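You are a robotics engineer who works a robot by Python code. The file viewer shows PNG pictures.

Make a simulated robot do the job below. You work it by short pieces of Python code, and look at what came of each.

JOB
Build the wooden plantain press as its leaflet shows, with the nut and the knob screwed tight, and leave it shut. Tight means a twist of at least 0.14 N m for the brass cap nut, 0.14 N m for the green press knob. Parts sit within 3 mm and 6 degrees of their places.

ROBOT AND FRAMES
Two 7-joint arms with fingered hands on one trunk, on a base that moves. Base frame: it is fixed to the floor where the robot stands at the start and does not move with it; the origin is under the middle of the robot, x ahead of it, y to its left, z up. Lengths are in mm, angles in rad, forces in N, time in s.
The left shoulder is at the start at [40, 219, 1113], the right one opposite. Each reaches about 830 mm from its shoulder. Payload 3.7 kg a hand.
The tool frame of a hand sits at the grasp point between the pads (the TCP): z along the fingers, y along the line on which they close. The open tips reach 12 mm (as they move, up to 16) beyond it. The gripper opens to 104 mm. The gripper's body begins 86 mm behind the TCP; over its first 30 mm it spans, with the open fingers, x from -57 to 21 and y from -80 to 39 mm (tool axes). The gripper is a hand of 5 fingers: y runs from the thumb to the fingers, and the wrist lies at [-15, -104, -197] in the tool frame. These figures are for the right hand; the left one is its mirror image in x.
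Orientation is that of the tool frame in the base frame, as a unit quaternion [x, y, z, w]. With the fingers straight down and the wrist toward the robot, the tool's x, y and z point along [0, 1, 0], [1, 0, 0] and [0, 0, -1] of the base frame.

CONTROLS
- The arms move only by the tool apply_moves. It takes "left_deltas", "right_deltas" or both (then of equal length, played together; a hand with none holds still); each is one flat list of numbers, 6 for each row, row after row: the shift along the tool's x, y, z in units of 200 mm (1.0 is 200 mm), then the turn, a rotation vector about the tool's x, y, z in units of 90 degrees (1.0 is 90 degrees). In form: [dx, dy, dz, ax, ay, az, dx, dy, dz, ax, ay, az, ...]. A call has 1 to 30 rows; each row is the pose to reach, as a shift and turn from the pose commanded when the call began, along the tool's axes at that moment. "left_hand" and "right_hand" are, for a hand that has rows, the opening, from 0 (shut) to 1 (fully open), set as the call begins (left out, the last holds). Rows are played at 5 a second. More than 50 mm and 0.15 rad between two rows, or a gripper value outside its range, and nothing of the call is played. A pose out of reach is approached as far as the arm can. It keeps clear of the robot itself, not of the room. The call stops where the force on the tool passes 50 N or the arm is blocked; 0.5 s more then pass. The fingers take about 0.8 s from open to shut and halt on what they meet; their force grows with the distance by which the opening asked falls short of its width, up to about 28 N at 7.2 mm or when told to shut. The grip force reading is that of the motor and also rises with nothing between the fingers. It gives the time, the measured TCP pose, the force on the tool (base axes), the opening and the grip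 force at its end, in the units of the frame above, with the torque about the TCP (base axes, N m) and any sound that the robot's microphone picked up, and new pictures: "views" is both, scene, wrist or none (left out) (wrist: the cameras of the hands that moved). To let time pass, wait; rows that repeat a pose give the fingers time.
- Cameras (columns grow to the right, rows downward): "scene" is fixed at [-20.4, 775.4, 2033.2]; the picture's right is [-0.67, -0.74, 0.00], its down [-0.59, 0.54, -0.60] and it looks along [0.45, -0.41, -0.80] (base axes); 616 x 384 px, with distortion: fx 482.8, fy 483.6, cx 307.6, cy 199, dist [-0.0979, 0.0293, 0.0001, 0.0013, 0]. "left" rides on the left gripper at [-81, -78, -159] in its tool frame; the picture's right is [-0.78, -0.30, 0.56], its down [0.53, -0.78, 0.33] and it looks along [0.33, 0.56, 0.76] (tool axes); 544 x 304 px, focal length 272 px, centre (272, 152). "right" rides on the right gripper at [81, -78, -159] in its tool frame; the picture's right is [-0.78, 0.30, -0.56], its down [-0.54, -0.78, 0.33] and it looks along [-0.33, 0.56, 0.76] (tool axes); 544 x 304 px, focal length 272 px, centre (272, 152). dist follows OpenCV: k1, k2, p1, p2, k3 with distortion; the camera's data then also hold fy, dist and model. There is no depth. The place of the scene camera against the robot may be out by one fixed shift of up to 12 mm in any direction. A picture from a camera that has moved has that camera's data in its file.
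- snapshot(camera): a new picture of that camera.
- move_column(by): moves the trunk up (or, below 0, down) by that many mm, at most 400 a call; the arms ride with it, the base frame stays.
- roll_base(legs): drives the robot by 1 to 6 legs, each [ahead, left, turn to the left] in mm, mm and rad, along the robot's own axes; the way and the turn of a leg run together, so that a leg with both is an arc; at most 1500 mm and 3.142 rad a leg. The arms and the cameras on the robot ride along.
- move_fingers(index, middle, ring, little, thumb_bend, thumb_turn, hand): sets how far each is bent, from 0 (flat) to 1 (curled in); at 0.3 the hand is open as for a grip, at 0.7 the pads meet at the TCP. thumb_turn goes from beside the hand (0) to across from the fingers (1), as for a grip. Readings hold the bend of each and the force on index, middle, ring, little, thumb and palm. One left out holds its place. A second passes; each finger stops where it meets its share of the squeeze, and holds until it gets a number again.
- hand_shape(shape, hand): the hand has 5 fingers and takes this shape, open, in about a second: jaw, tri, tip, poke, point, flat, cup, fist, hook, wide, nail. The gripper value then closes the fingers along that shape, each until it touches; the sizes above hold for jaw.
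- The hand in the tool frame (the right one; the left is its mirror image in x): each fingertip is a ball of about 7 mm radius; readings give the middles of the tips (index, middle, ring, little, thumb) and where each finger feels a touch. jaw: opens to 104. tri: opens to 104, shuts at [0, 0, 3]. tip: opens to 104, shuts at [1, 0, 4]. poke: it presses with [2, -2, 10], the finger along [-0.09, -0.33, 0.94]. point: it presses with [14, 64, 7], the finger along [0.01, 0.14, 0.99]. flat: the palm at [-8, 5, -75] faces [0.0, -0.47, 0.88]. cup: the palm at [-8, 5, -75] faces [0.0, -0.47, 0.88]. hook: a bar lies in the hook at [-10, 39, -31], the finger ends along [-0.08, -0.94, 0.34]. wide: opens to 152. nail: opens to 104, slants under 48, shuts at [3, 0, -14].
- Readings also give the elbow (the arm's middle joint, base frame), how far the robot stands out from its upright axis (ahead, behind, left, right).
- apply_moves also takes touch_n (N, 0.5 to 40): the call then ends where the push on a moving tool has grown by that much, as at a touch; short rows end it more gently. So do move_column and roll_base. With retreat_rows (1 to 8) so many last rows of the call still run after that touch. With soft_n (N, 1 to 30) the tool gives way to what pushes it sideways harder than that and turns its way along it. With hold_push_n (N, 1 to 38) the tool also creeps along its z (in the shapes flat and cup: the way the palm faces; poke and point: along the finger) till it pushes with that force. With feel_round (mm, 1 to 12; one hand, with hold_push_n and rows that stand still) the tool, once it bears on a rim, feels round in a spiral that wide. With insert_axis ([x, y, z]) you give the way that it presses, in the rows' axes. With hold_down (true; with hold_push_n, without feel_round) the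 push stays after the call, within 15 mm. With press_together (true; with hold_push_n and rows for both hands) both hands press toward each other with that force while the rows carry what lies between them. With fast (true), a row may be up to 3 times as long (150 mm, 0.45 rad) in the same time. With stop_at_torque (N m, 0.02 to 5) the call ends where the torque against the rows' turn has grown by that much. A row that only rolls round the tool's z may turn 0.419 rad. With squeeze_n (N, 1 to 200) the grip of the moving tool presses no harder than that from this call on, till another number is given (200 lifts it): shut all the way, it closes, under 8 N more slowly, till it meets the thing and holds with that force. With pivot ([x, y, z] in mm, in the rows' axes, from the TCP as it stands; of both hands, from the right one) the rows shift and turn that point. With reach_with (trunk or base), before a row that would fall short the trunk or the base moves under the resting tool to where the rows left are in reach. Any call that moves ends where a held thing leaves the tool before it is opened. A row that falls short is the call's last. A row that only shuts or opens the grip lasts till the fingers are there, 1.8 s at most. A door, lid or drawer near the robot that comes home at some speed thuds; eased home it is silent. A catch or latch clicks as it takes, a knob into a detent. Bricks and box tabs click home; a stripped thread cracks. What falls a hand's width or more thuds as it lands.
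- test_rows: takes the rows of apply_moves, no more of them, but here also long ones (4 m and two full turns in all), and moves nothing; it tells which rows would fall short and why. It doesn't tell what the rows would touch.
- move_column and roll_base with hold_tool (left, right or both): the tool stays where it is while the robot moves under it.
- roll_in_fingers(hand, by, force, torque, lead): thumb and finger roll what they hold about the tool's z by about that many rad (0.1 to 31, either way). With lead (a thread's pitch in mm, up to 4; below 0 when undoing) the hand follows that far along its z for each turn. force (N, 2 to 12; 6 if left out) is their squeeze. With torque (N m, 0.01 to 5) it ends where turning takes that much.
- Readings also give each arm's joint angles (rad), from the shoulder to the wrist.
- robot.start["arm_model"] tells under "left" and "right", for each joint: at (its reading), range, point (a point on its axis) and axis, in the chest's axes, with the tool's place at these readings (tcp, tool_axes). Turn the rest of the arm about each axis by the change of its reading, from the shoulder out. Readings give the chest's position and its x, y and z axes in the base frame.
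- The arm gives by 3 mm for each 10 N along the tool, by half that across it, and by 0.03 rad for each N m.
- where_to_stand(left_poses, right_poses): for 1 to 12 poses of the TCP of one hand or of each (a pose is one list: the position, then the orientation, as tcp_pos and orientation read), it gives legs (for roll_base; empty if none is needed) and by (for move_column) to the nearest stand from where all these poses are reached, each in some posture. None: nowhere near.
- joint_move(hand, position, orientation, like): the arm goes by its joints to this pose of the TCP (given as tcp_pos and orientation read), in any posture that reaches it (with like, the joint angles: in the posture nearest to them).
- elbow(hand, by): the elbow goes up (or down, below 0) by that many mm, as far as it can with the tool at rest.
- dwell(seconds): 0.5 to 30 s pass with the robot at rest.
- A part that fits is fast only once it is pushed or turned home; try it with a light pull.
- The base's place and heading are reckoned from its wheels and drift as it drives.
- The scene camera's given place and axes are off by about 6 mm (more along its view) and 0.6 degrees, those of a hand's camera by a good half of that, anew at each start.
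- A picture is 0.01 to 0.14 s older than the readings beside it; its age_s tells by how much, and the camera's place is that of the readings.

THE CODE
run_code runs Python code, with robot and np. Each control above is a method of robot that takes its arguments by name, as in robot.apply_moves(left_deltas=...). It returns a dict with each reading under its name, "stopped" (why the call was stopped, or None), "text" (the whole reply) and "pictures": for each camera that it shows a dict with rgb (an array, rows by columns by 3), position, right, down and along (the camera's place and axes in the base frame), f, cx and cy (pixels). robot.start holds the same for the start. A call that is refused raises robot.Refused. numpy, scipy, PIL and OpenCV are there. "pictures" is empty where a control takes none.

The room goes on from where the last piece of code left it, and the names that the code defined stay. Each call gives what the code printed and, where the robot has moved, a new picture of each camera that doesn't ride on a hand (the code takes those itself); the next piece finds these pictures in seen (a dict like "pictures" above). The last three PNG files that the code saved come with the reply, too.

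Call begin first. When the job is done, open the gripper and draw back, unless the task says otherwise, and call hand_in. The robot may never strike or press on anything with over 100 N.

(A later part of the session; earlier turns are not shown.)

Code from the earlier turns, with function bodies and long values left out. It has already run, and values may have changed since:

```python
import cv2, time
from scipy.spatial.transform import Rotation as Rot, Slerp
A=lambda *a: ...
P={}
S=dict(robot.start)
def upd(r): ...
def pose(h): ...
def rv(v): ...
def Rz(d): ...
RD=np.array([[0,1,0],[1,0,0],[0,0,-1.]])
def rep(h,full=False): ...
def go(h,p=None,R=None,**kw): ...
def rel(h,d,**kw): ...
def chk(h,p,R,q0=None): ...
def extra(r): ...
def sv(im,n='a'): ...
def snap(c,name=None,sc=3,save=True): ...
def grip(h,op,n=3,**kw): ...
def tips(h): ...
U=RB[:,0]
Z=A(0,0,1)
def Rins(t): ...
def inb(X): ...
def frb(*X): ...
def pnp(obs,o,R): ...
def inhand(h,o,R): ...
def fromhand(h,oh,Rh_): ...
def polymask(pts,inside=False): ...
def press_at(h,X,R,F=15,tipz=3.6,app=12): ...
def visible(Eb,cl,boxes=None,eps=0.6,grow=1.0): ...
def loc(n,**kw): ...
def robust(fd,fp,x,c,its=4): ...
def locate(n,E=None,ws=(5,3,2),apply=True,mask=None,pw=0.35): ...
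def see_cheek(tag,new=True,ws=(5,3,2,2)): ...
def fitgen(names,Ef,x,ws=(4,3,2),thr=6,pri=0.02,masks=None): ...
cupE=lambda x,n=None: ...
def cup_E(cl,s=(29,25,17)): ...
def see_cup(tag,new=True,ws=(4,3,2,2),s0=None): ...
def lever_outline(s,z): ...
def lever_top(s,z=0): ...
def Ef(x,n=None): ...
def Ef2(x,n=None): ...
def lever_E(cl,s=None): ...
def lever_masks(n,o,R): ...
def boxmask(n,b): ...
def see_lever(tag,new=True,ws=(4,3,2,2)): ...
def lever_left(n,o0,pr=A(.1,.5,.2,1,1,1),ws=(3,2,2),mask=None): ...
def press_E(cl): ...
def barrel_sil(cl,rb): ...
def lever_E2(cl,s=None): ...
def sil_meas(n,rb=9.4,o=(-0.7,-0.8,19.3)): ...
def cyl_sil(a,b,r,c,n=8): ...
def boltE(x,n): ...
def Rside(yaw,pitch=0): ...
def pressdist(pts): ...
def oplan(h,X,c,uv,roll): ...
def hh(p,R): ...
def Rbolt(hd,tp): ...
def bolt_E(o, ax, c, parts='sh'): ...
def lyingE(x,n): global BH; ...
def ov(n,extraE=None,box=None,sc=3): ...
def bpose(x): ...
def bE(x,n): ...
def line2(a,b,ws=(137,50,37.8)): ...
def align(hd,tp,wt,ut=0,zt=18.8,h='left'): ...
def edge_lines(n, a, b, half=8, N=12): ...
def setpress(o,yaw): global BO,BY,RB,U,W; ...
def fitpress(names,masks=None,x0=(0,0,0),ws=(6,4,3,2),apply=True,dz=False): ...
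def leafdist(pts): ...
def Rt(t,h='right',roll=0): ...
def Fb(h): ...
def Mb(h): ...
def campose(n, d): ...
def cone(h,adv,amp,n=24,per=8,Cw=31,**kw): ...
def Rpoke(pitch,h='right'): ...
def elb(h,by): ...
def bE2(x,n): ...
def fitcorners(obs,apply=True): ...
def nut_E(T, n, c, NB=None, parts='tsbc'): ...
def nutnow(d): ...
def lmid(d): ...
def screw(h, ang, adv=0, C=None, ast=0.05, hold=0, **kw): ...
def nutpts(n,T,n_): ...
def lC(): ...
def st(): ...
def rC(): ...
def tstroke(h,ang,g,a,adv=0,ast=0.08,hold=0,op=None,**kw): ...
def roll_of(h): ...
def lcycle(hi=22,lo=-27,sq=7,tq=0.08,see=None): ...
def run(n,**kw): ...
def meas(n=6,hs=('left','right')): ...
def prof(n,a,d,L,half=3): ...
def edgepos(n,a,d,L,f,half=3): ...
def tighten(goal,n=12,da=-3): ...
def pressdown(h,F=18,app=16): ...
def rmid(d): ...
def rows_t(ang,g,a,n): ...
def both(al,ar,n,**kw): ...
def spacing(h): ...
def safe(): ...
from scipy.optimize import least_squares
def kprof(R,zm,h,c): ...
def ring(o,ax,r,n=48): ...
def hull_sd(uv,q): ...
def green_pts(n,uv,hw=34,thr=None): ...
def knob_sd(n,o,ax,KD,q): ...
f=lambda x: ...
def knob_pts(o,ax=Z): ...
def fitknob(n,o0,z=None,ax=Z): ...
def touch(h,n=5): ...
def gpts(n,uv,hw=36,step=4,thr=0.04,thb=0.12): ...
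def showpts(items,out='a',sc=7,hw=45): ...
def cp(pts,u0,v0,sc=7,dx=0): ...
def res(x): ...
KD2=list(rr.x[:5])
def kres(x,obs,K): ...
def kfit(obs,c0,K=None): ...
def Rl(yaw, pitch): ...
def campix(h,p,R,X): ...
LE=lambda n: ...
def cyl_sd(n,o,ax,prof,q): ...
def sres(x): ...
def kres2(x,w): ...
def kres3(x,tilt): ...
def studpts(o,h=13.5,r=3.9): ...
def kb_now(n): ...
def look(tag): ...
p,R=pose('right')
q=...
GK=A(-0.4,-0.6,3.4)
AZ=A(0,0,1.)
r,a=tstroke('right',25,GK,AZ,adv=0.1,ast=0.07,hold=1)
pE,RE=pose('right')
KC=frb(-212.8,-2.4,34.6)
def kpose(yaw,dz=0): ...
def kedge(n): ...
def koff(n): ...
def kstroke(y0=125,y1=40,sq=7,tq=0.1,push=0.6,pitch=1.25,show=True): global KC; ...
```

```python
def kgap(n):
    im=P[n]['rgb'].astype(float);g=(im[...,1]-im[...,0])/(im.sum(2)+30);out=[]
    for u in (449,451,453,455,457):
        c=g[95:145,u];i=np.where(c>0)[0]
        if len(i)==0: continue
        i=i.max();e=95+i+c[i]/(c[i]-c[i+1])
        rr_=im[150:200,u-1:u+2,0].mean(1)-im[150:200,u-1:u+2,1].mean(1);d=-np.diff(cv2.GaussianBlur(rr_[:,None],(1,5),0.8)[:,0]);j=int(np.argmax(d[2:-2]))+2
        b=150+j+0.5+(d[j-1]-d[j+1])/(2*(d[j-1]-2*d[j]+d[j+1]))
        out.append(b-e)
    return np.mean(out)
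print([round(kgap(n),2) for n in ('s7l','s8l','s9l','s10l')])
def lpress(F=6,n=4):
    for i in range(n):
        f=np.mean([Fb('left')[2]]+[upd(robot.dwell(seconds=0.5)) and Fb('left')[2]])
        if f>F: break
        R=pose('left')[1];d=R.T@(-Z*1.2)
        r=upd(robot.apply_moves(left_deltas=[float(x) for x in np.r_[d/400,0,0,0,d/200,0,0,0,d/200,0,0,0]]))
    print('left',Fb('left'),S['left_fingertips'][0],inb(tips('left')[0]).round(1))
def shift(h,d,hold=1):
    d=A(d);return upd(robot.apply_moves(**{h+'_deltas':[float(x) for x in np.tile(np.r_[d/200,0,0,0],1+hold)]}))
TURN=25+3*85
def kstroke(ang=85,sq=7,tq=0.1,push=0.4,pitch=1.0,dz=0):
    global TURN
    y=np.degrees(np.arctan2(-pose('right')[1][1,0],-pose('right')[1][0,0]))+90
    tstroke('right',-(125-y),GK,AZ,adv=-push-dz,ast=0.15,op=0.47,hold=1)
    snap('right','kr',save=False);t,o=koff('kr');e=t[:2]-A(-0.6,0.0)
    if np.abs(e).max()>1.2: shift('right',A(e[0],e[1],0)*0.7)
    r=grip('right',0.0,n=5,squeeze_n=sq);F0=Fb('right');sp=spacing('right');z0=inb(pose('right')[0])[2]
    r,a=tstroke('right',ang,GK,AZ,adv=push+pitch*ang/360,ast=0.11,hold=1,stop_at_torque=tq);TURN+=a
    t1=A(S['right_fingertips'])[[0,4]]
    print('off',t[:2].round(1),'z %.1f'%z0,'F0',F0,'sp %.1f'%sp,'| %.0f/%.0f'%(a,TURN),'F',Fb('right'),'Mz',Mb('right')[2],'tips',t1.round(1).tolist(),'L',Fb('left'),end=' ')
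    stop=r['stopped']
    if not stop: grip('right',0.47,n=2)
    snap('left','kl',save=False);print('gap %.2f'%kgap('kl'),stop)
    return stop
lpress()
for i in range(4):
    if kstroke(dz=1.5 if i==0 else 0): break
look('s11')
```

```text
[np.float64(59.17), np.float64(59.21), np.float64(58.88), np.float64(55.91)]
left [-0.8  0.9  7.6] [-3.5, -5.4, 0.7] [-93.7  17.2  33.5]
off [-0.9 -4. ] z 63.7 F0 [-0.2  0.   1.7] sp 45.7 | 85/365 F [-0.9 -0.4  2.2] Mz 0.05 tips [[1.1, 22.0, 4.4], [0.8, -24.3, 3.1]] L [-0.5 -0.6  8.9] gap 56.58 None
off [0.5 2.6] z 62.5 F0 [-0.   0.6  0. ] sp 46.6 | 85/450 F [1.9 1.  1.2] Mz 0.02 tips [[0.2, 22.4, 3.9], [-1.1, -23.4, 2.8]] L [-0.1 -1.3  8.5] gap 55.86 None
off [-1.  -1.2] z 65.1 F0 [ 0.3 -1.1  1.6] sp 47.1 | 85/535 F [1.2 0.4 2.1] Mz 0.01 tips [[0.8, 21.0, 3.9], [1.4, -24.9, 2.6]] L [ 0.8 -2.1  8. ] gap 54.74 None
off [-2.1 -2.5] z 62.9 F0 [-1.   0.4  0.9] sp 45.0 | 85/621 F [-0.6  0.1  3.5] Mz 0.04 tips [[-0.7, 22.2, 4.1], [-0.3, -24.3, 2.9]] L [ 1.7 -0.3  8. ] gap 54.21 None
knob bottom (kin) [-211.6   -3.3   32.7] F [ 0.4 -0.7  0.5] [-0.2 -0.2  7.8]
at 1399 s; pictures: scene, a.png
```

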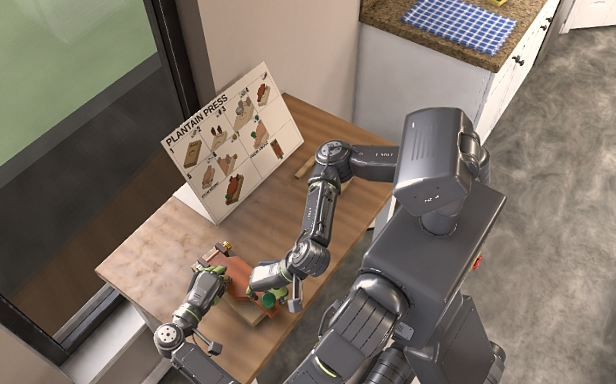

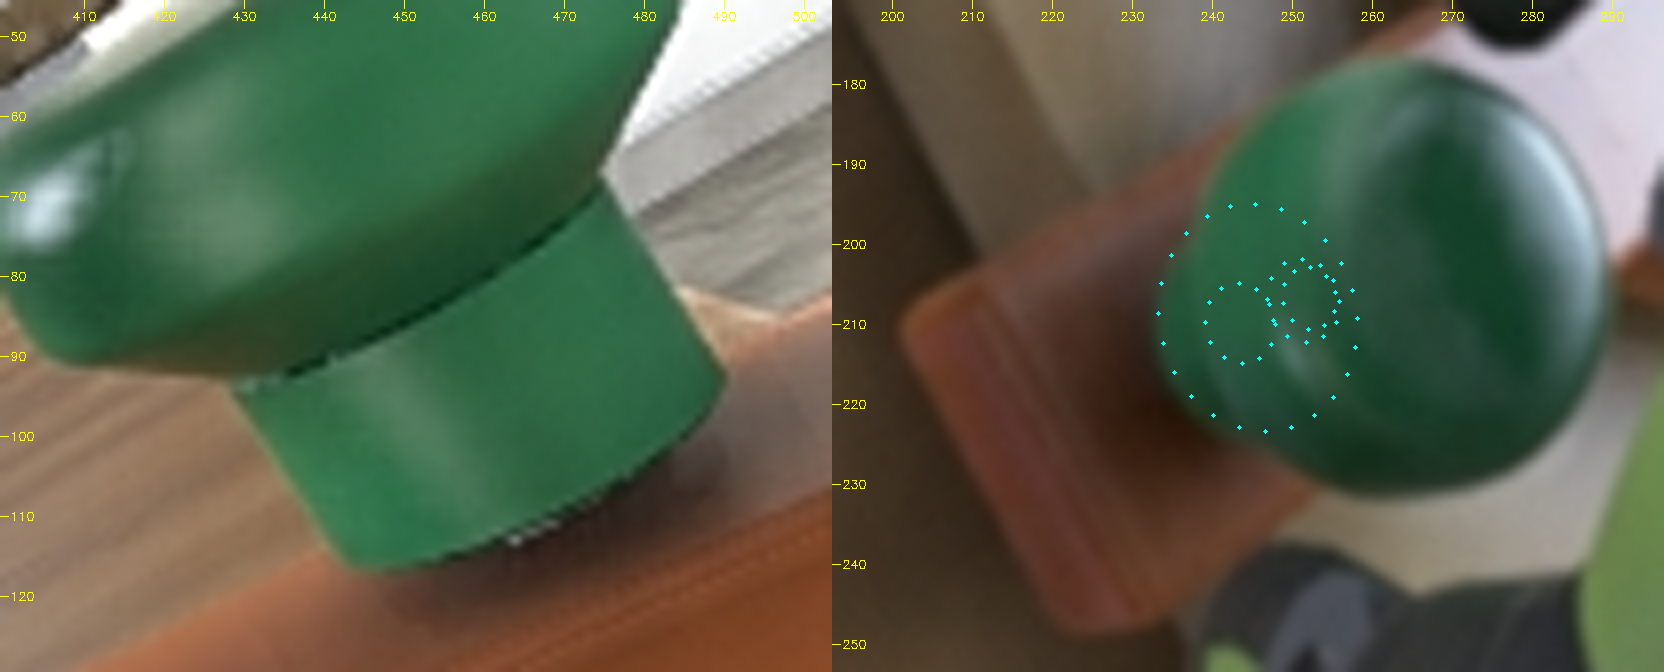

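```python
def kstroke(ang=85,sq=7,tq=0.1,push=0.2,pitch=1.25,y0=125):
    global TURN
    y=np.degrees(np.arctan2(-pose('right')[1][1,0],-pose('right')[1][0,0]))+90
    tstroke('right',-(y0-y),GK,AZ,adv=-push,ast=0.15,op=0.47,hold=1)
    snap('right','kr',save=False);t,o=koff('kr');ez=inb(pose('right')[0])[2]-(63.3-1.25*TURN/360)
    e=A(t[0]+0.6-0.4*ez*0,t[1],ez)
    if np.abs(e).max()>1.1: shift('right',e*0.6)
    r=grip('right',0.0,n=5,squeeze_n=sq);F0=Fb('right');sp=spacing('right');z0=inb(pose('right')[0])[2]
    r,a=tstroke('right',ang,GK,AZ,adv=push+pitch*ang/360,ast=0.11,hold=1,stop_at_torque=tq);TURN+=a
    t1=A(S['right_fingertips'])[[0,4]]
    print('e',e.round(1),'z %.1f'%z0,'F0',F0,'sp %.1f'%sp,'| %.0f/%.0f'%(a,TURN),'F',Fb('right'),'Mz',Mb('right')[2],'tips',t1.round(1).tolist(),'L',Fb('left'),end=' ')
    stop=r['stopped']
    if not stop: grip('right',0.47,n=2)
    snap('left','kl',save=False);print('gap %.2f'%kgap('kl'),stop)
    return stop
for i in range(6):
    if kstroke(): break
look('s12')
```

```text
e [-0.4  1.5  1.3] z 60.8 F0 [-0.5  1.   0.2] sp 47.7 | 85/706 F [ 0.6 -0.6  2.9] Mz 0.03 tips [[0.1, 23.7, 3.6], [-0.4, -24.2, 2.6]] L [-2.6  2.4  8.7] gap 52.69 None
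e [ 0.3 -1.7  0.7] z 60.3 F0 [0.1 0.5 1. ] sp 47.3 | 85/791 F [0.1 0.4 0.1] Mz 0.04 tips [[0.3, 22.2, 4.5], [0.0, -25.1, 3.1]] L [ 0.4 -1.6  8.5] gap 53.03 None
e [-2.1 -0.3 -0.2] z 59.8 F0 [-0.3  1.1  0.9] sp 47.2 | 85/876 F [-2.  -0.4 -0.1] Mz 0.04 tips [[-1.1, 22.9, 3.7], [0.7, -24.2, 3.4]] L [ 1.5 -0.2  7.3] gap 52.47 None
e [0.6 0.  0.1] z 60.6 F0 [1.5 0.6 0.4] sp 47.9 | 85/961 F [-1.4 -0.3  2. ] Mz 0.04 tips [[0.5, 22.9, 3.6], [-0.9, -23.9, 2.7]] L [-0.8  1.1  3.4] gap 51.62 None
e [-1.4 -0.6  0. ] z 58.4 F0 [-1.2  1.2  0.4] sp 46.8 | 85/1046 F [-3.7  0.7  2. ] Mz 0.03 tips [[-0.3, 21.7, 3.6], [-0.4, -24.9, 2.8]] L [0.2 1.1 2.3] gap 50.64 None
e [ 1.1 -0.6 -0.4] z 59.5 F0 [-0.6 -0.3  1.8] sp 47.5 | 85/1132 F [-2.1 -0.7  2.4] Mz 0.04 tips [[-0.4, 21.4, 3.3], [0.0, -25.1, 3.6]] L [ 1.  -0.1  3.4] gap 49.97 None
knob bottom (kin) [-207.3   -2.9   30.3] F [ 0.4 -0.3 -0.5] [-0.2  0.2  2.1]
at 1460 s; pictures: scene, a.png
```

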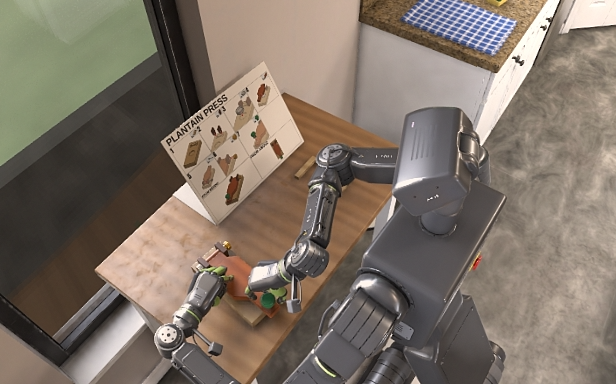

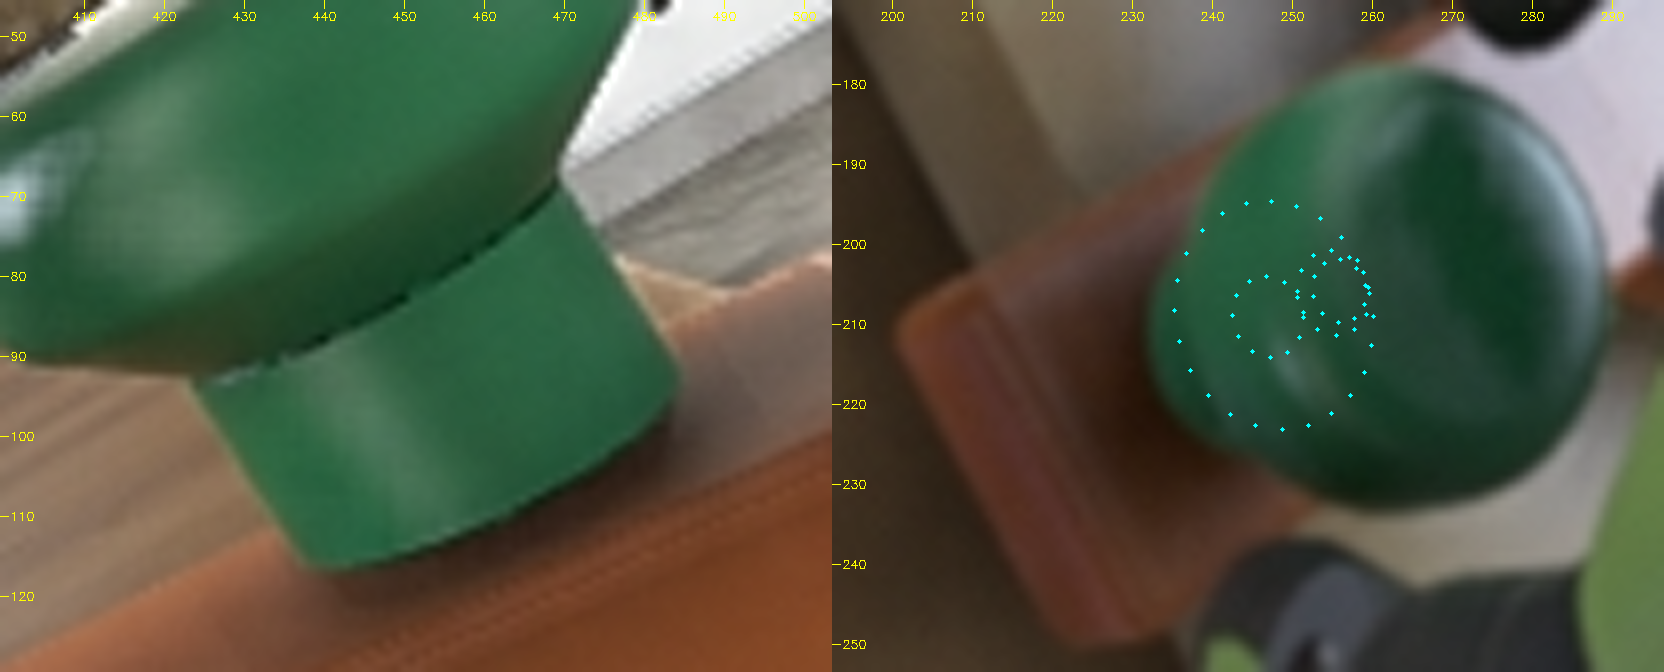

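```python
rep('left',True);print(inb(tips('left')).round(1),S['left_bend'])
rel('left',Z*8,step=2,hold=2);print(S['left_fingertips'][0])
RL2=Rl(-75,52)
TB=A(-2.6,0.4,3.7)
go('left',frb(-88,4,28.5+7+5)-RL2@TB,RL2,step=5,ast=0.05,hold=1)
rel('left',-Z*9,step=1.5,touch_n=2.5)
lpress(8,5)
snap('left','s13l',save=False);sv(ov('s13l',LE('s13l'),sc=2))
```

```text
left t=1460 p=[551.2 561.2 923.2] F=[-0.2  0.2  2.1] M=[-0.04  0.04 -0.01] op=0.0 ff=0.1 [2.1, 0.0, 0.1, 0.1, 0.0, 0.1] stop=None
  R cols [[0.933, 0.36, -0.0], [0.239, -0.62, 0.748], [0.269, -0.698, -0.664]] 
  q [0.22, 0.693, -0.162, 1.466, 2.187, -1.358, -1.52] elb [199.9, 706.2, 984.4] 
  tips [[-1.8, 3.1, 3.1], [9.6, -3.0, -46.9], [25.3, -6.2, -54.7], [37.5, -9.4, -61.8], [-5.8, -2.8, -40.5]]
[[ -89.8   11.5   34.1]
 [ -89.4   54.5   62.8]
 [ -76.3   66.2   65.6]
 [ -66.4   76.5   67.9]
 [-103.    45.8   58.7]] [0.68, 0.93, 0.95, 0.96, 1.0, 1.0]
left t=1461 p=[552.3 559.4 930.7] F=[-0.4 -0.3  0.8] M=[ 0.02  0.03 -0.02] op=0.0 ff=0.1 [0.0, 0.0, 0.1, 0.0, 0.0, 0.1] stop=None
[-1.6, -1.0, 2.8]
left t=1462 p=[555.5 553.7 933.2] F=[-0.3 -0.3 -0.7] M=[ 0.03 -0.04  0.  ] op=0.0 ff=0.1 [0.0, 0.1, 0.0, 0.0, 0.0, 0.0] stop=None
   >> stopped in row 6 (left hand): the force on the tool changed by as much as was asked; the commanded pose now lies on the row's line, as far along as the tool got
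left t=1464 p=[555.4 552.6 926.3] F=[-0.2  1.7  0.7] M=[-0.02  0.   -0.01] op=0.0 ff=0.0 [1.5, 0.0, 0.1, 0.1, 0.0, 0.0] stop=stopped in row 6 (left hand): the force on the tool changed by as much as was asked; the commanded pose now lies on the row's line, as far along as the tool got
left [-1.   0.3  9.8] [-1.7, -0.6, 3.1] [-87.2   6.6  33.4]
at 1471 s; pictures: scene, a.png
```

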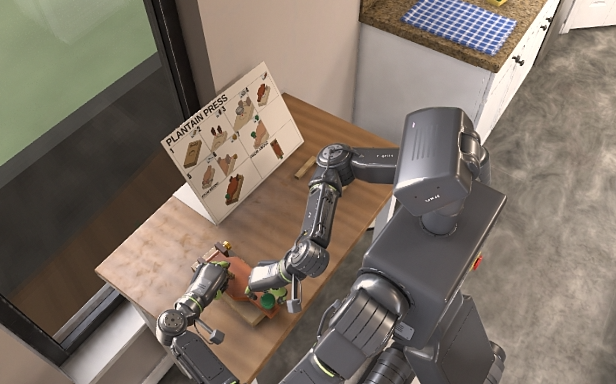

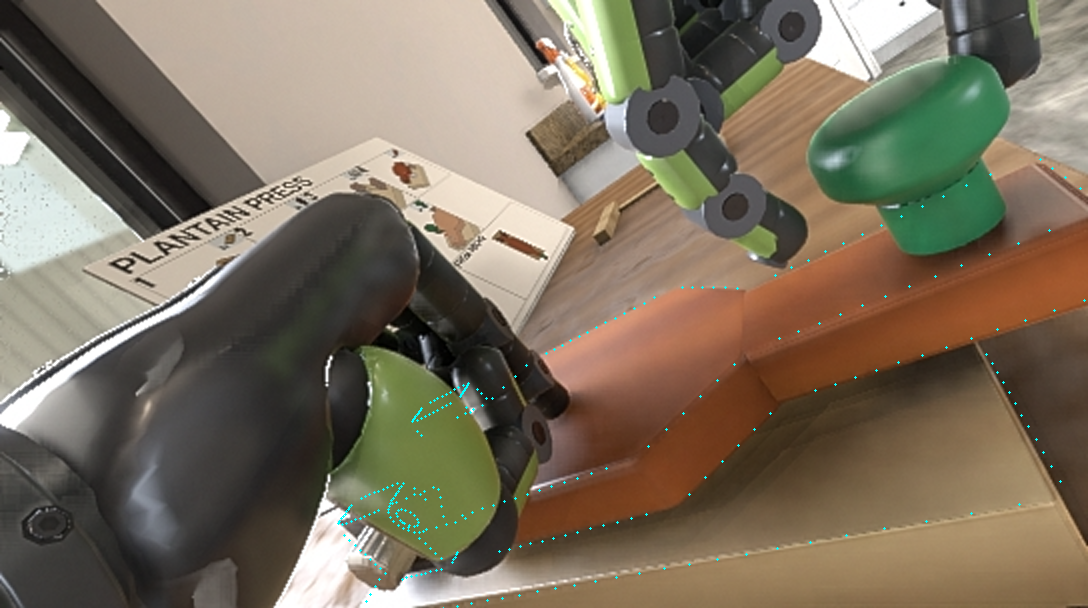

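```python
def kgap(n,us=(466,468,470,472,474)):
    im=P[n]['rgb'].astype(float);g=(im[...,1]-im[...,0])/(im.sum(2)+30);out=[]
    for u in us:
        c=g[100:150,u];i=np.where(c>0)[0]
        if len(i)==0: continue
        i=i.max();e=100+i+c[i]/(c[i]-c[i+1])
        rr_=im[155:200,u-1:u+2,0].mean(1)-im[155:200,u-1:u+2,1].mean(1);d=-np.diff(cv2.GaussianBlur(rr_[:,None],(1,5),0.8)[:,0]);j=int(np.argmax(d[2:-2]))+2
        b=155+j+0.5+(d[j-1]-d[j+1])/(2*(d[j-1]-2*d[j]+d[j+1]))
        out.append(b-e)
    return np.mean(out)
print(kgap('s13l'))
def tstroke2(h,ang,g,a,dw,ast=0.08,hold=0,op=None,**kw):
    R0=pose(h)[1];dv=R0.T@A(dw)
    n=max(1,int(np.ceil(abs(np.radians(ang))/ast)));rows=[]
    for i in range(1,n+1):
        w=a*np.radians(ang)*i/n;d=g-rv(w)@g+dv*i/n;rows.append(np.r_[d/200,w/(np.pi/2)])
    rows+=[rows[-1]]*hold;k={h+'_deltas':[float(x) for x in np.concatenate(rows)]}
    if op is not None: k[h+'_hand']=float(op)
    r=upd(robot.apply_moves(**k,**kw));extra(r)
    return r,np.degrees(Rot.from_matrix(R0.T@pose(h)[1]).as_rotvec()@a)
def yawnow(): R=pose('right')[1];return np.degrees(np.arctan2(-R[1,0],-R[0,0]))+90
def kready(y0=125):
    global KC
    KC=pose('right')[0]*1
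    d=y0-yawnow()
    tstroke2('right',-d,GK,AZ,Z*0.2+U*1.2*d/85,ast=0.15,op=0.47,hold=1)
    snap('right','kr',save=False);t,o=koff('kr');ez=inb(pose('right')[0])[2]-(63.3-1.25*TURN/360)
    e=A(t[0]+0.6,t[1],ez)
    if np.abs(e).max()>1.1: shift('right',e*0.6)
    return e
def kstroke(ang=85,sq=7,tq=0.1,push=0.2,pitch=1.25,y0=125):
    global TURN
    e=kready(y0)
    r=grip('right',0.0,n=5,squeeze_n=sq);F0=Fb('right');sp=spacing('right');z0=inb(pose('right')[0])[2]
    r,a=tstroke2('right',ang,GK,AZ,-Z*(push+pitch*ang/360)-U*1.4*ang/85,ast=0.09,hold=1,stop_at_torque=tq);TURN+=a
    t1=A(S['right_fingertips'])[[0,4]]
    print('e',e.round(1),'z %.1f'%z0,'F0',F0,'sp %.1f'%sp,'| %.0f/%.0f'%(a,TURN),'F',Fb('right'),'Mz',Mb('right')[2],'tips',t1.round(1).tolist(),'L',Fb('left'),end=' ')
    stop=r['stopped']
    if not stop:
        m=meas(2,('right',))['right'];print('Mz %.3f'%m[5],end=' ')
        if m[5]>0.075: stop='high'
        else: grip('right',0.47,n=2)
    snap('left','kl',save=False);print('gap %.2f'%kgap('kl'),stop)
    return stop
for i in range(4):
    if kstroke(sq=9): break
look('s14')
```

```text
49.24034113429193
e [ 2.2  1.3 -0.6] z 57.6 F0 [0.  0.4 0.1] sp 46.9 | 85/1216 F [ 0.6 -0.8  1.1] Mz 0.04 tips [[-0.2, 22.0, 3.5], [-0.3, -24.2, 2.6]] L [-1.7  1.6  7.8] Mz 0.035 gap 48.03 None
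e [ 1.3  0.4 -0. ] z 57.7 F0 [-0.4  1.7 -0.1] sp 47.7 | 85/1302 F [ 2.2 -1.3  3.2] Mz 0.07 tips [[-0.3, 22.1, 4.5], [1.7, -23.3, 3.3]] L [-1.2  0.   7.4] Mz 0.035 gap 47.89 None
e [-0.7 -1.8 -0.6] z 57.6 F0 [-0.3  0.7  1.4] sp 46.0 | 85/1387 F [-0.5 -0.3  1.7] Mz -0.01 tips [[-0.8, 23.2, 4.3], [0.3, -24.0, 2.8]] L [1.5 0.8 7.8] Mz 0.025 gap 47.17 None
   >> stopped in row 16 (right hand): the torque grew by the amount asked; the commanded pose is now the measured one
e [-0.3 -1.1 -0. ] z 57.3 F0 [ 1.  -0.5 -1.5] sp 47.2 | 76/1463 F [ 0.3 -0.2  1.7] Mz 0.05 tips [[-0.3, 23.5, 3.8], [0.5, -22.5, 3.3]] L [0.  0.4 3.6] gap 46.89 stopped in row 16 (right hand): the torque grew by the amount asked; the commanded pose is now the measured one
knob bottom (kin) [-209.9   -3.8   30.7] F [ 0.3 -0.2  1.7] [0.  0.4 3.6]
at 1515 s; pictures: scene, a.png
```

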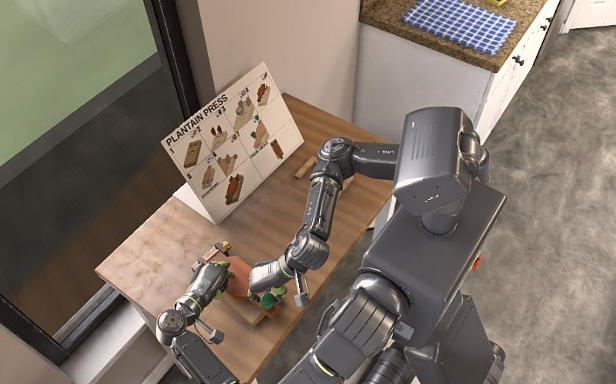

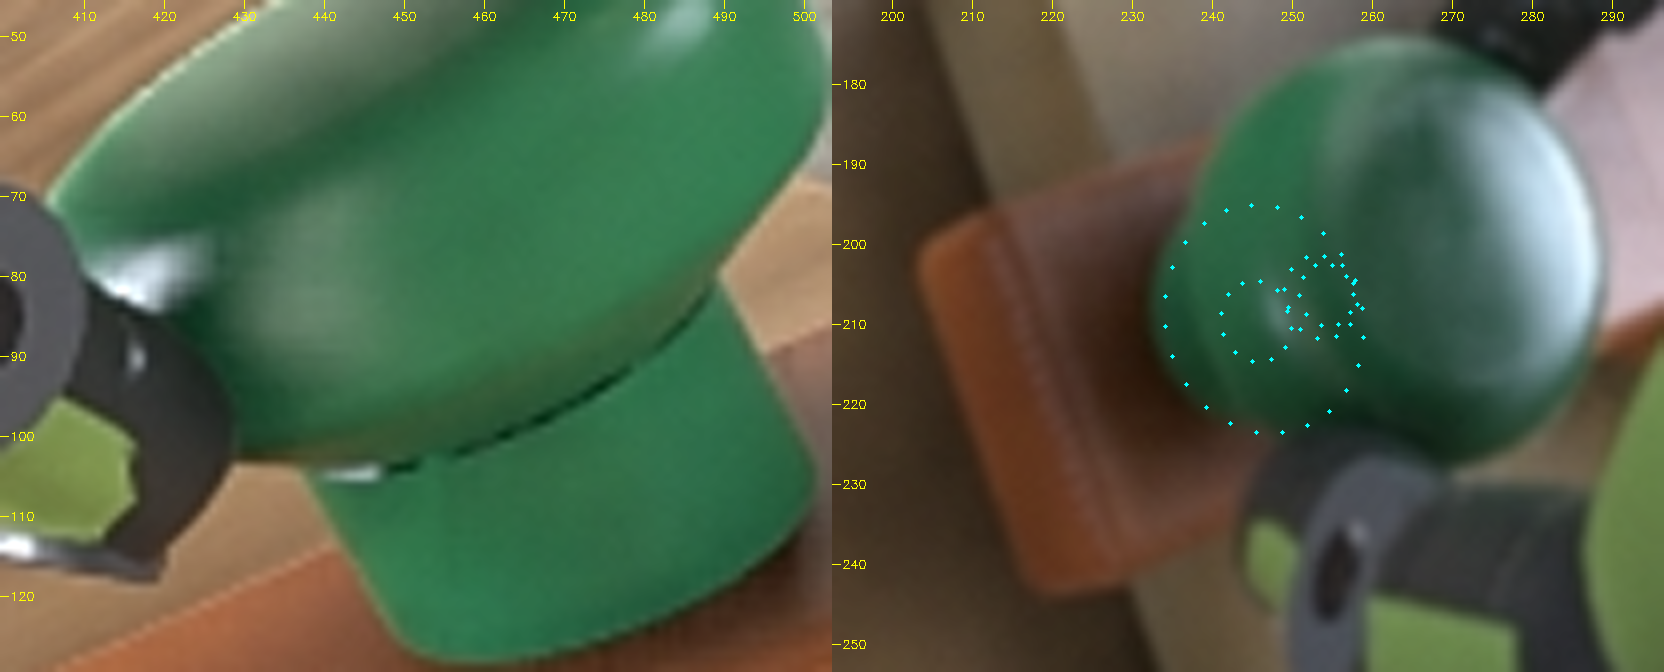

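```python
print(meas(3))
grip('right',0.47,n=2)
e=kready(110);print(e)
lpress(8,5)
m0=meas(4);print('zero',m0)
r=grip('right',0.0,n=5,squeeze_n=12);touch('right',2)
tot=0
for i in range(8):
    r,a=tstroke2('right',6,GK,AZ,A(0,0,0),ast=0.03,hold=1);tot+=a
    m=meas(3);print('%.0f'%tot,'R',m['right'].round(3),'L',m['left'][:3].round(1),A(S['right_fingertips'])[[0,4]].tolist(),S['right_finger forces'][0])
    if m['right'][5]>0.11 or 'heard' in r['text']: break
TURN+=tot
look('s15')
```

```text
{'left': array([ 0.57, -0.03,  3.4 , -0.03, -0.  , -0.02]), 'right': array([ 0.15, -0.75,  2.3 ,  0.03, -0.  ,  0.04])}
[-0.51  1.02  0.24]
left [-1.1  0.4  8.4] [-2.4, 3.8, 3.5] [-86.    3.6  33.6]
zero {'left': array([ 0.14, -0.52,  8.88, -0.05,  0.01,  0.  ]), 'right': array([-0.09, -0.09,  0.12,  0.01,  0.01, -0.01])}
touch [[-0.1, 20.1, 4.8], [-0.4, -15.9, 3.8]] sd [[0.0, 0.0, 0.3], [0.2, 0.4, 0.1]] rel [[0.0, -3.7, 0.5], [-1.2, 4.7, 1.0]] spacing 44.4 [10.1, 0.0, 0.0, 0.1, 10.1, 0.0]
6 R [-0.87  1.27  2.47  0.03  0.01  0.12] L [-0.  -0.3  8.3] [[0.0, 24.4, 3.3], [0.2, -21.7, 3.3]] 11.3
knob bottom (kin) [-210.6   -4.5   30.8] F [-0.3  0.7  2.8] [-0.  -0.4  8.6]
at 1533 s; pictures: scene, a.png
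```

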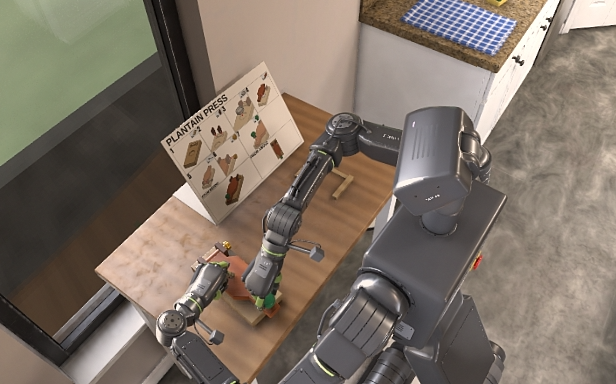

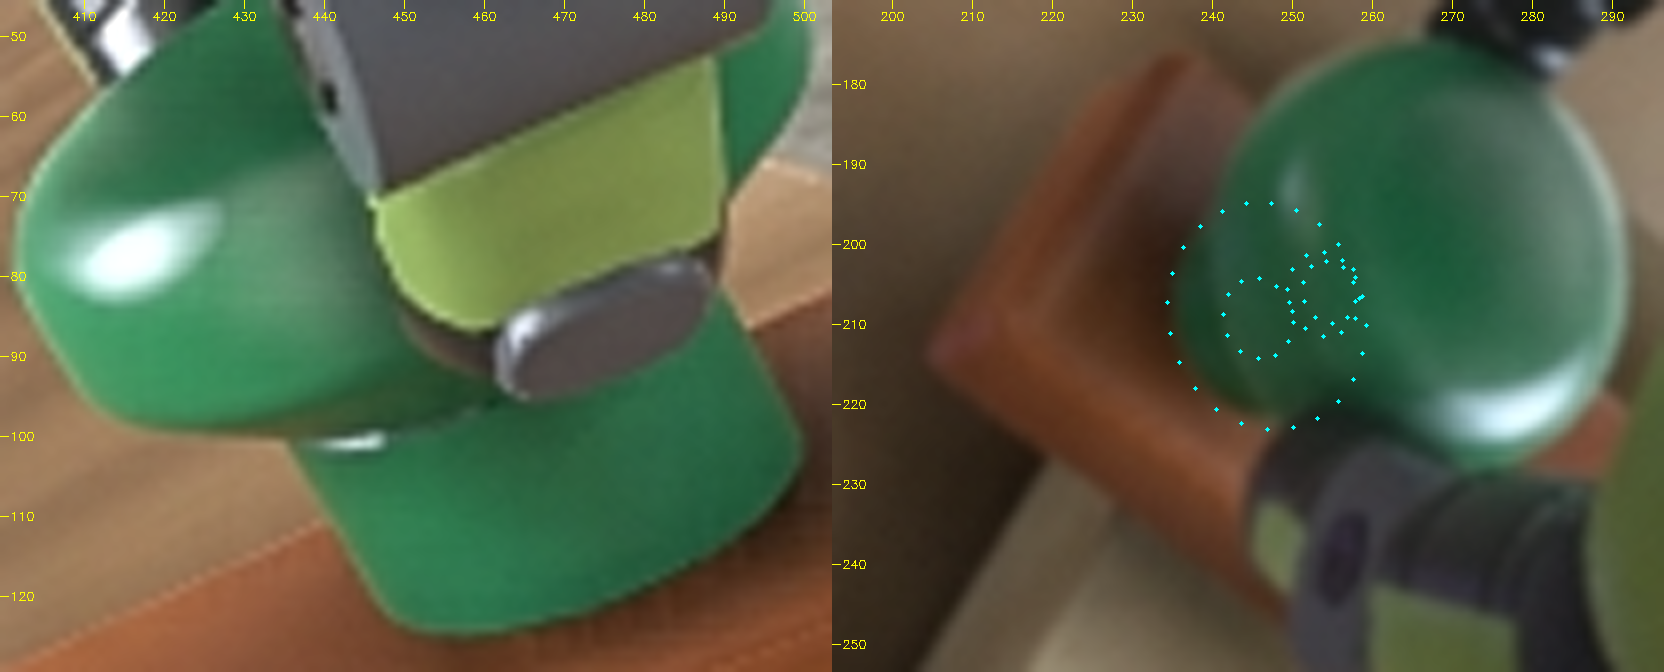

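```python
r=grip('right',0.0,n=3,squeeze_n=18);touch('right',1)
m=meas(3);print('R',m['right'].round(3))
tot=0
for i in range(8):
    r,a=tstroke2('right',3,GK,AZ,A(0,0,0),ast=0.02,hold=1);tot+=a
    m=meas(3);print('%.0f'%tot,'R',m['right'].round(3),'L',m['left'][:3].round(1),A(S['right_fingertips'])[[0,4]].tolist(),S['right_finger forces'][0])
    if m['right'][5]>0.205 or 'heard' in r['text'] or spacing('right')<41: break
TURN+=tot
m=meas(6);print('held',m['right'].round(3),m['left'].round(2))
look('s16')
```

```text
touch [[0.2, 19.6, 5.2], [0.5, -15.9, 4.8]] sd [[0.0, 0.0, 0.0], [0.0, 0.0, 0.0]] rel [[0.2, -4.8, 1.9], [-0.4, 4.2, 2.3]] spacing 44.5 [16.8, 0.1, 0.0, 0.0, 16.5, 0.0]
R [-0.75  0.22  3.47  0.01  0.02  0.1 ]
3 R [-1.82  0.5   3.27  0.01  0.01  0.11] L [0.2 0.  8.3] [[0.0, 24.4, 3.3], [0.2, -19.9, 2.4]] 16.9
6 R [-1.72  0.83  3.73  0.01  0.01  0.15] L [ 0.1 -0.2  8.1] [[0.4, 23.9, 3.5], [0.9, -20.8, 3.0]] 16.5
8 R [-1.14  0.93  5.2   0.01  0.01  0.17] L [ 0.6 -0.   8.2] [[1.6, 23.2, 2.6], [1.2, -20.8, 3.5]] 16.5
11 R [-1.23  0.67  4.97 -0.03  0.03  0.18] L [-0.4  0.6  8.8] [[1.6, 23.2, 2.6], [0.7, -20.8, 3.1]] 16.8
14 R [-2.29  0.85  5.17 -0.01  0.    0.14] L [-0.1  0.6  8.1] [[1.6, 23.2, 2.6], [0.9, -20.5, 2.9]] 16.1
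17 R [-0.69  0.78  4.5  -0.    0.    0.14] L [-0.6  0.3  9.2] [[1.6, 23.2, 2.6], [1.2, -20.3, 3.0]] 15.8
20 R [-1.67  0.08  5.13  0.02  0.02  0.11] L [-0.1  0.5  8.8] [[1.6, 23.2, 2.6], [1.0, -20.0, 1.9]] 16.6
23 R [-0.8   0.66  5.6   0.03 -0.01  0.11] L [0.1 0.4 8.5] [[1.6, 23.2, 2.6], [1.3, -20.2, 1.7]] 16.2
held [-0.55  0.03  5.37  0.02  0.01  0.09] [ 0.24  0.78  8.8  -0.04  0.02  0.  ]
knob bottom (kin) [-210.    -3.5   31.8] F [-1.2  0.3  5.9] [0.2 0.7 8.3]
at 1560 s; pictures: scene, a.png
```

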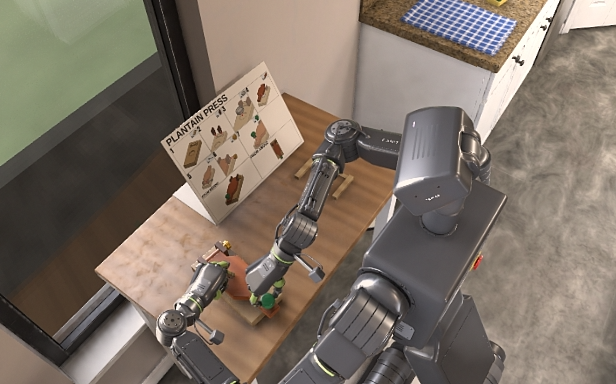

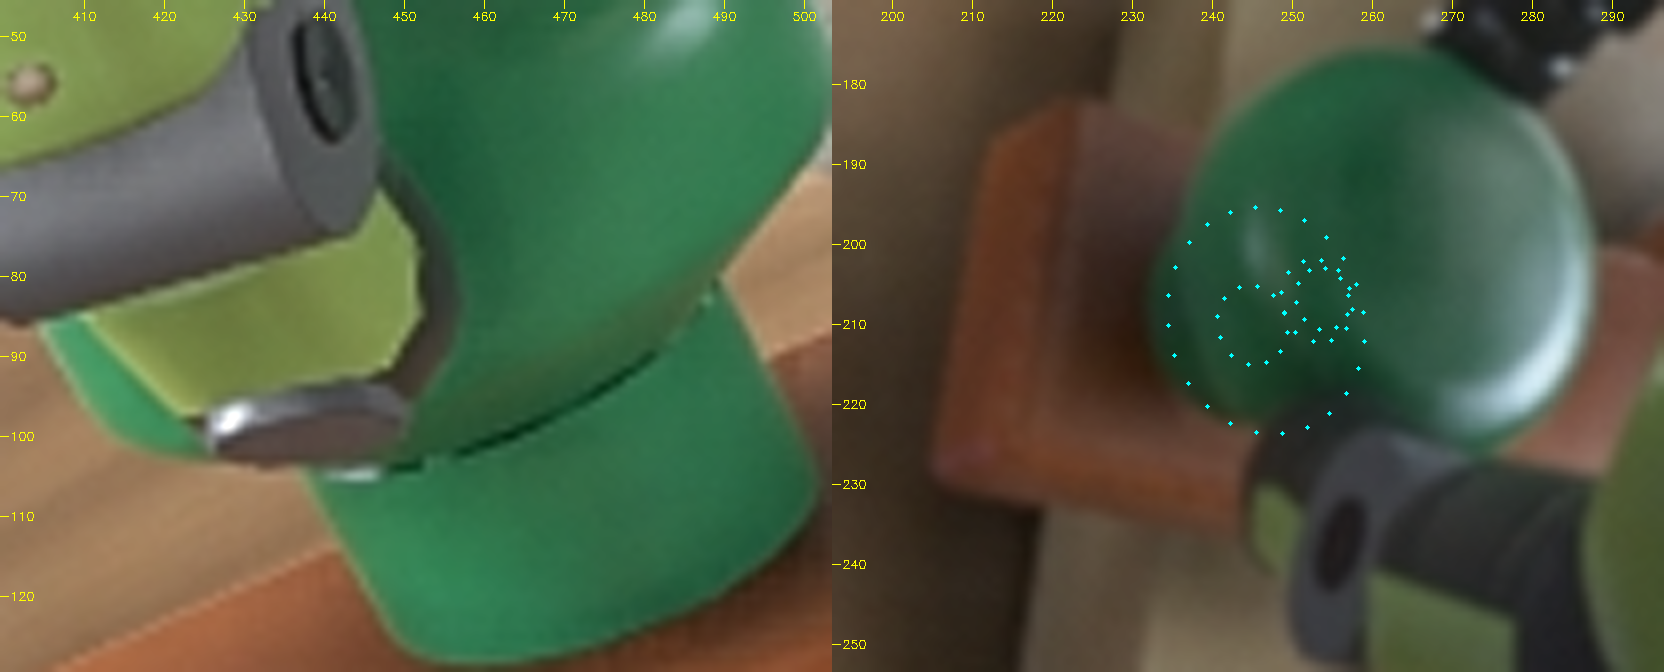

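```python
grip('right',0.47,n=3);print(inb(pose('right')[0]))
e=kready(105);print(e,inb(pose('right')[0]))
def kz(z):
    for i in range(3):
        zs=[inb(pose('right')[0])[2]]
        d=zs[0]-z
        if abs(d)<0.5: break
        shift('right',A(0,0,d))
    snap('right','kr',save=False);print('tcp',inb(pose('right')[0]).round(1),'off',koff('kr')[0].round(1))
kz(56.8)
r=grip('right',0.0,n=5,squeeze_n=9);touch('right',3);print(meas(2))
look('s17')
```

```text
[-209.31   -3.81   62.16]
[-1.14  3.61  1.65] [-209.67   -1.56   56.96]
tcp [-209.7   -1.6   57. ] off [-0.9 -1.  28.5]
touch [[0.5, 19.3, 5.3], [0.2, -17.8, 3.8]] sd [[0.6, 0.2, 0.2], [0.4, 0.1, 0.3]] rel [[1.0, -3.2, 1.1], [1.3, 5.3, 0.2]] spacing 45.6 [7.4, 0.0, 0.1, 0.0, 7.6, 0.0]
{'left': array([-0.57, -0.14,  8.4 , -0.04, -0.01, -0.03]), 'right': array([ 0.14, -0.12,  2.  ,  0.01, -0.01, -0.01])}
knob bottom (kin) [-209.5   -3.1   30.4] F [ 0.6 -0.8  1.5] [0.3 0.2 9.4]
at 1572 s; pictures: scene, a.png
```

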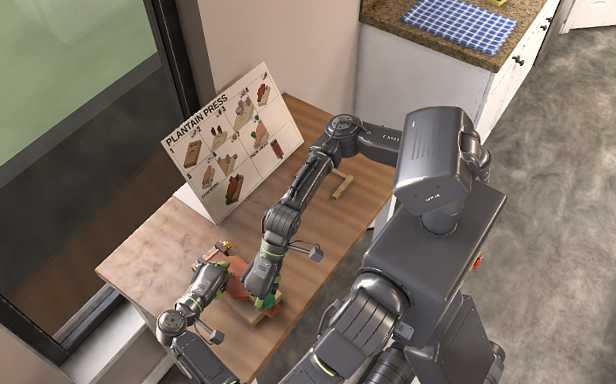

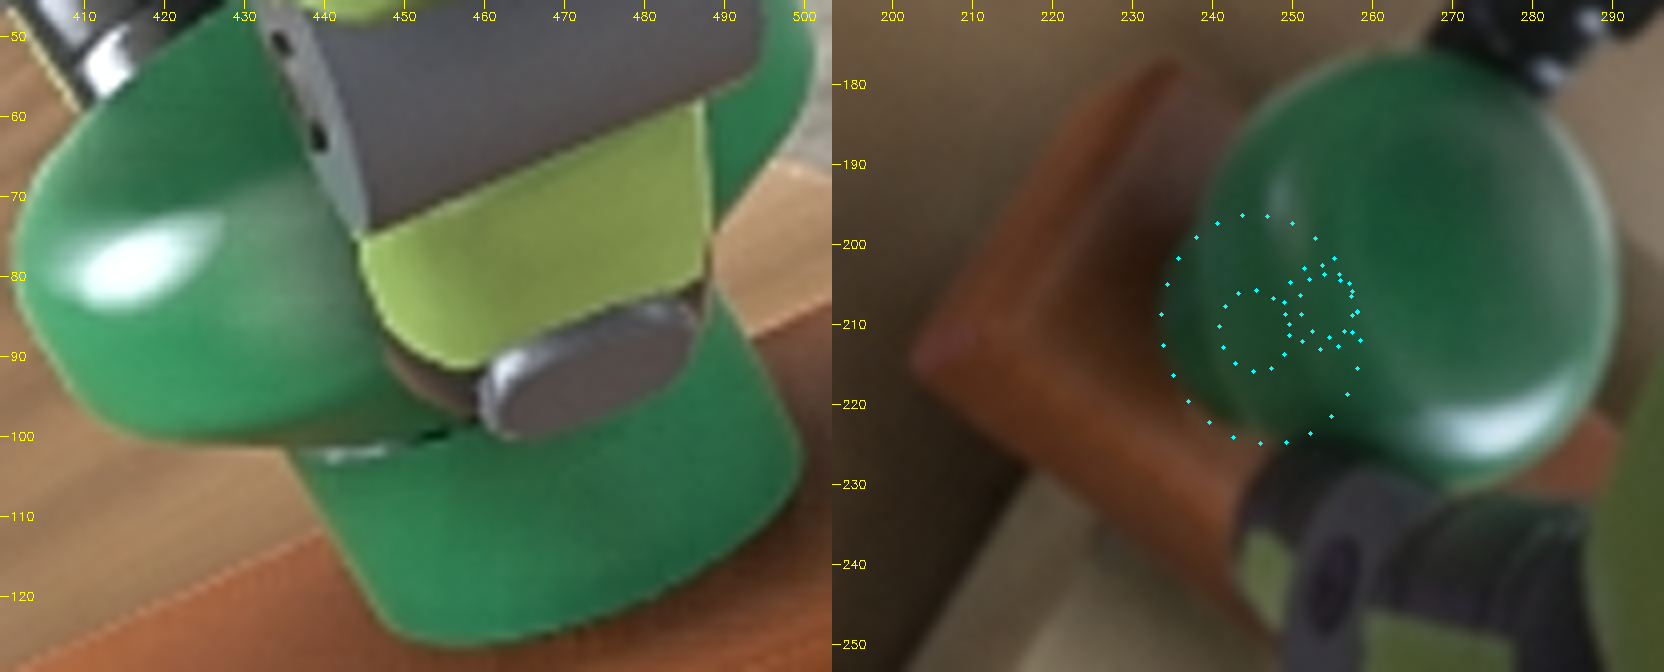

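```python
grip('right',0.45,n=3);shift('right',A(0,0,1.7),hold=2);print(inb(pose('right')[0]))
r=grip('right',0.0,n=5,squeeze_n=9);touch('right',2);print(meas(2,('right',)))
r=grip('right',0.0,n=3,squeeze_n=18);touch('right',2);print(meas(2,('right',)))
look('s18')
```

```text
[-209.73   -3.06   55.86]
touch [[0.8, 19.0, 4.0], [-0.2, -18.8, 4.2]] sd [[0.1, 0.3, 0.1], [0.2, 0.7, 0.3]] rel [[0.4, -4.1, -0.0], [0.2, 5.2, 1.3]] spacing 47.1 [7.2, 0.1, 0.0, 0.0, 7.4, 0.0]
{'right': array([ 1.19,  0.27,  0.55, -0.03, -0.02,  0.  ])}
touch [[1.3, 18.7, 5.0], [1.0, -19.5, 3.8]] sd [[0.3, 0.2, 0.4], [0.0, 0.2, 0.5]] rel [[0.4, -3.1, 1.4], [-0.0, 4.4, 0.6]] spacing 45.7 [16.2, 0.0, 0.0, 0.0, 16.4, 0.1]
{'right': array([ 0.79, -0.59,  2.  ,  0.01, -0.  , -0.04])}
knob bottom (kin) [-208.7   -1.4   27.4] F [ 0.8 -1.3  1.4] [-0.8 -0.4  9.4]
at 1581 s; pictures: scene, a.png
```

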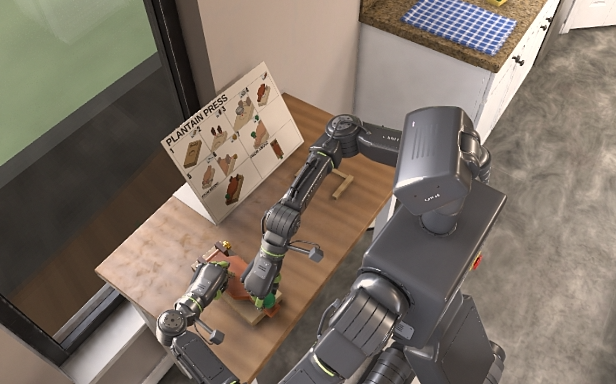

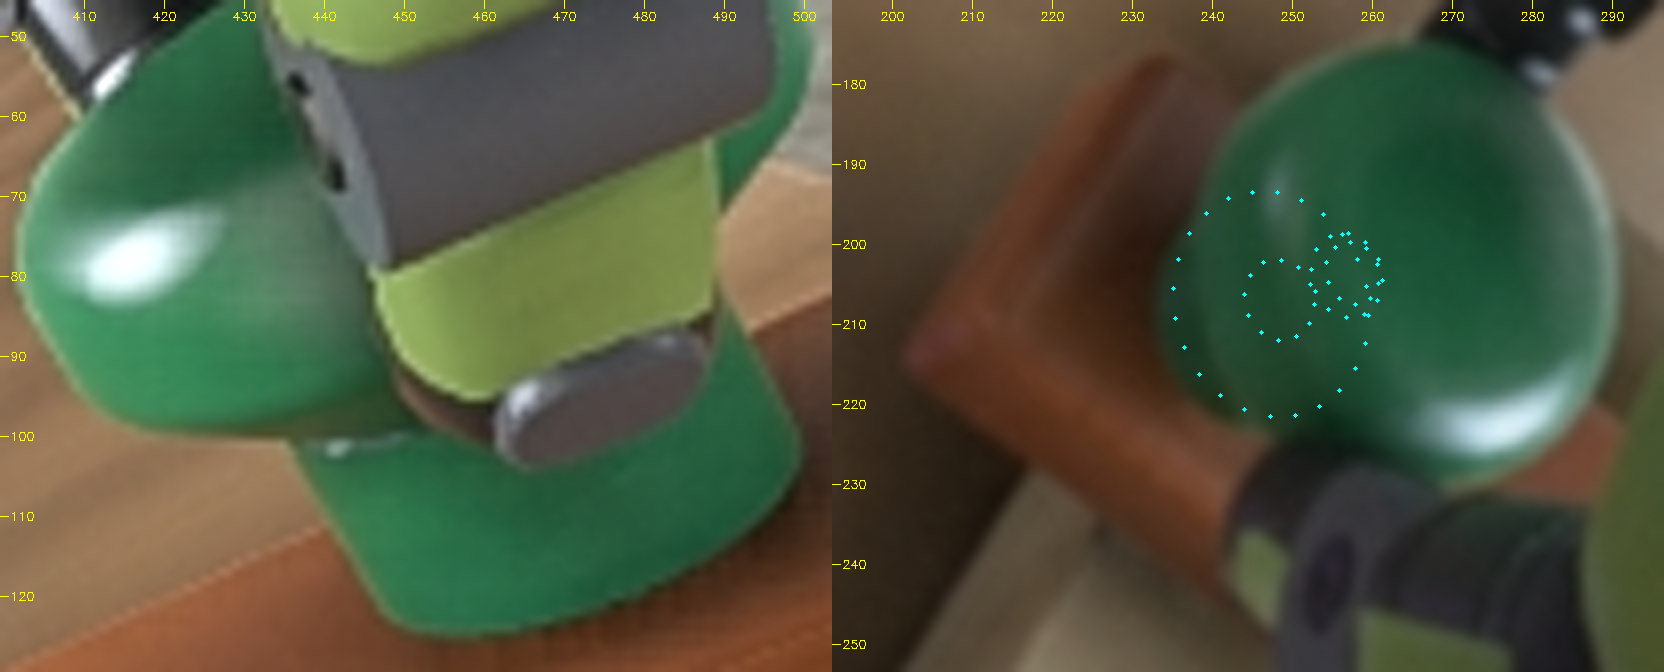

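```python
tot=0
for i in range(9):
    r,a=tstroke2('right',3,GK,AZ,A(0,0,0),ast=0.02,hold=1);tot+=a
    m=meas(3);print('%.0f'%tot,'R',m['right'].round(3),'L',m['left'][:3].round(1),A(S['right_fingertips'])[[0,4]].tolist(),S['right_finger forces'][0])
    if m['right'][5]>0.205 or 'heard' in r['text'] or spacing('right')<41: break
TURN+=tot
m=meas(6);print('held',m['right'].round(3),m['left'].round(2));touch('right',1)
look('s19')
```

```text
3 R [ 1.28 -0.27  2.4   0.04 -0.01  0.06] L [ 0.  -0.2  8.9] [[0.9, 21.8, 3.6], [0.7, -23.8, 2.7]] 16.3
6 R [-0.25  0.16  2.87 -0.01  0.01  0.19] L [0.1 0.3 8.4] [[0.1, 21.8, 3.7], [0.5, -22.8, 2.9]] 16.6
9 R [ 0.92  0.44  3.33 -0.03 -0.01  0.18] L [-0.4 -0.   8.2] [[0.1, 21.8, 3.7], [1.0, -23.4, 2.3]] 16.6
12 R [ 0.96 -0.71  3.97 -0.01  0.01  0.2 ] L [-0.4  0.2  8.6] [[0.1, 21.8, 3.7], [1.0, -23.4, 2.3]] 16.8
15 R [ 0.36  1.1   2.83 -0.01 -0.02  0.19] L [-0.5  0.3  8.6] [[-0.8, 21.9, 3.6], [1.1, -23.3, 3.2]] 16.8
18 R [0.12 0.46 4.43 0.04 0.   0.24] L [-0.   0.3  8.7] [[1.5, 21.7, 3.8], [1.9, -23.2, 3.1]] 18.3
held [-0.09  0.83  4.57  0.03 -0.    0.23] [-0.12 -0.02  8.92 -0.06  0.01  0.  ]
touch [[0.3, 18.9, 4.8], [1.2, -18.3, 3.5]] sd [[0.0, 0.0, 0.0], [0.0, 0.0, 0.0]] rel [[0.2, -2.9, 0.5], [-0.2, 5.6, 0.4]] spacing 45.7 [18.3, 0.0, 0.0, 0.0, 17.3, 0.1]
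knob bottom (kin) [-208.6   -2.2   29.1] F [-0.6  0.6  5.1] [0.2 1.1 8.7]
at 1600 s; pictures: scene, a.png
```

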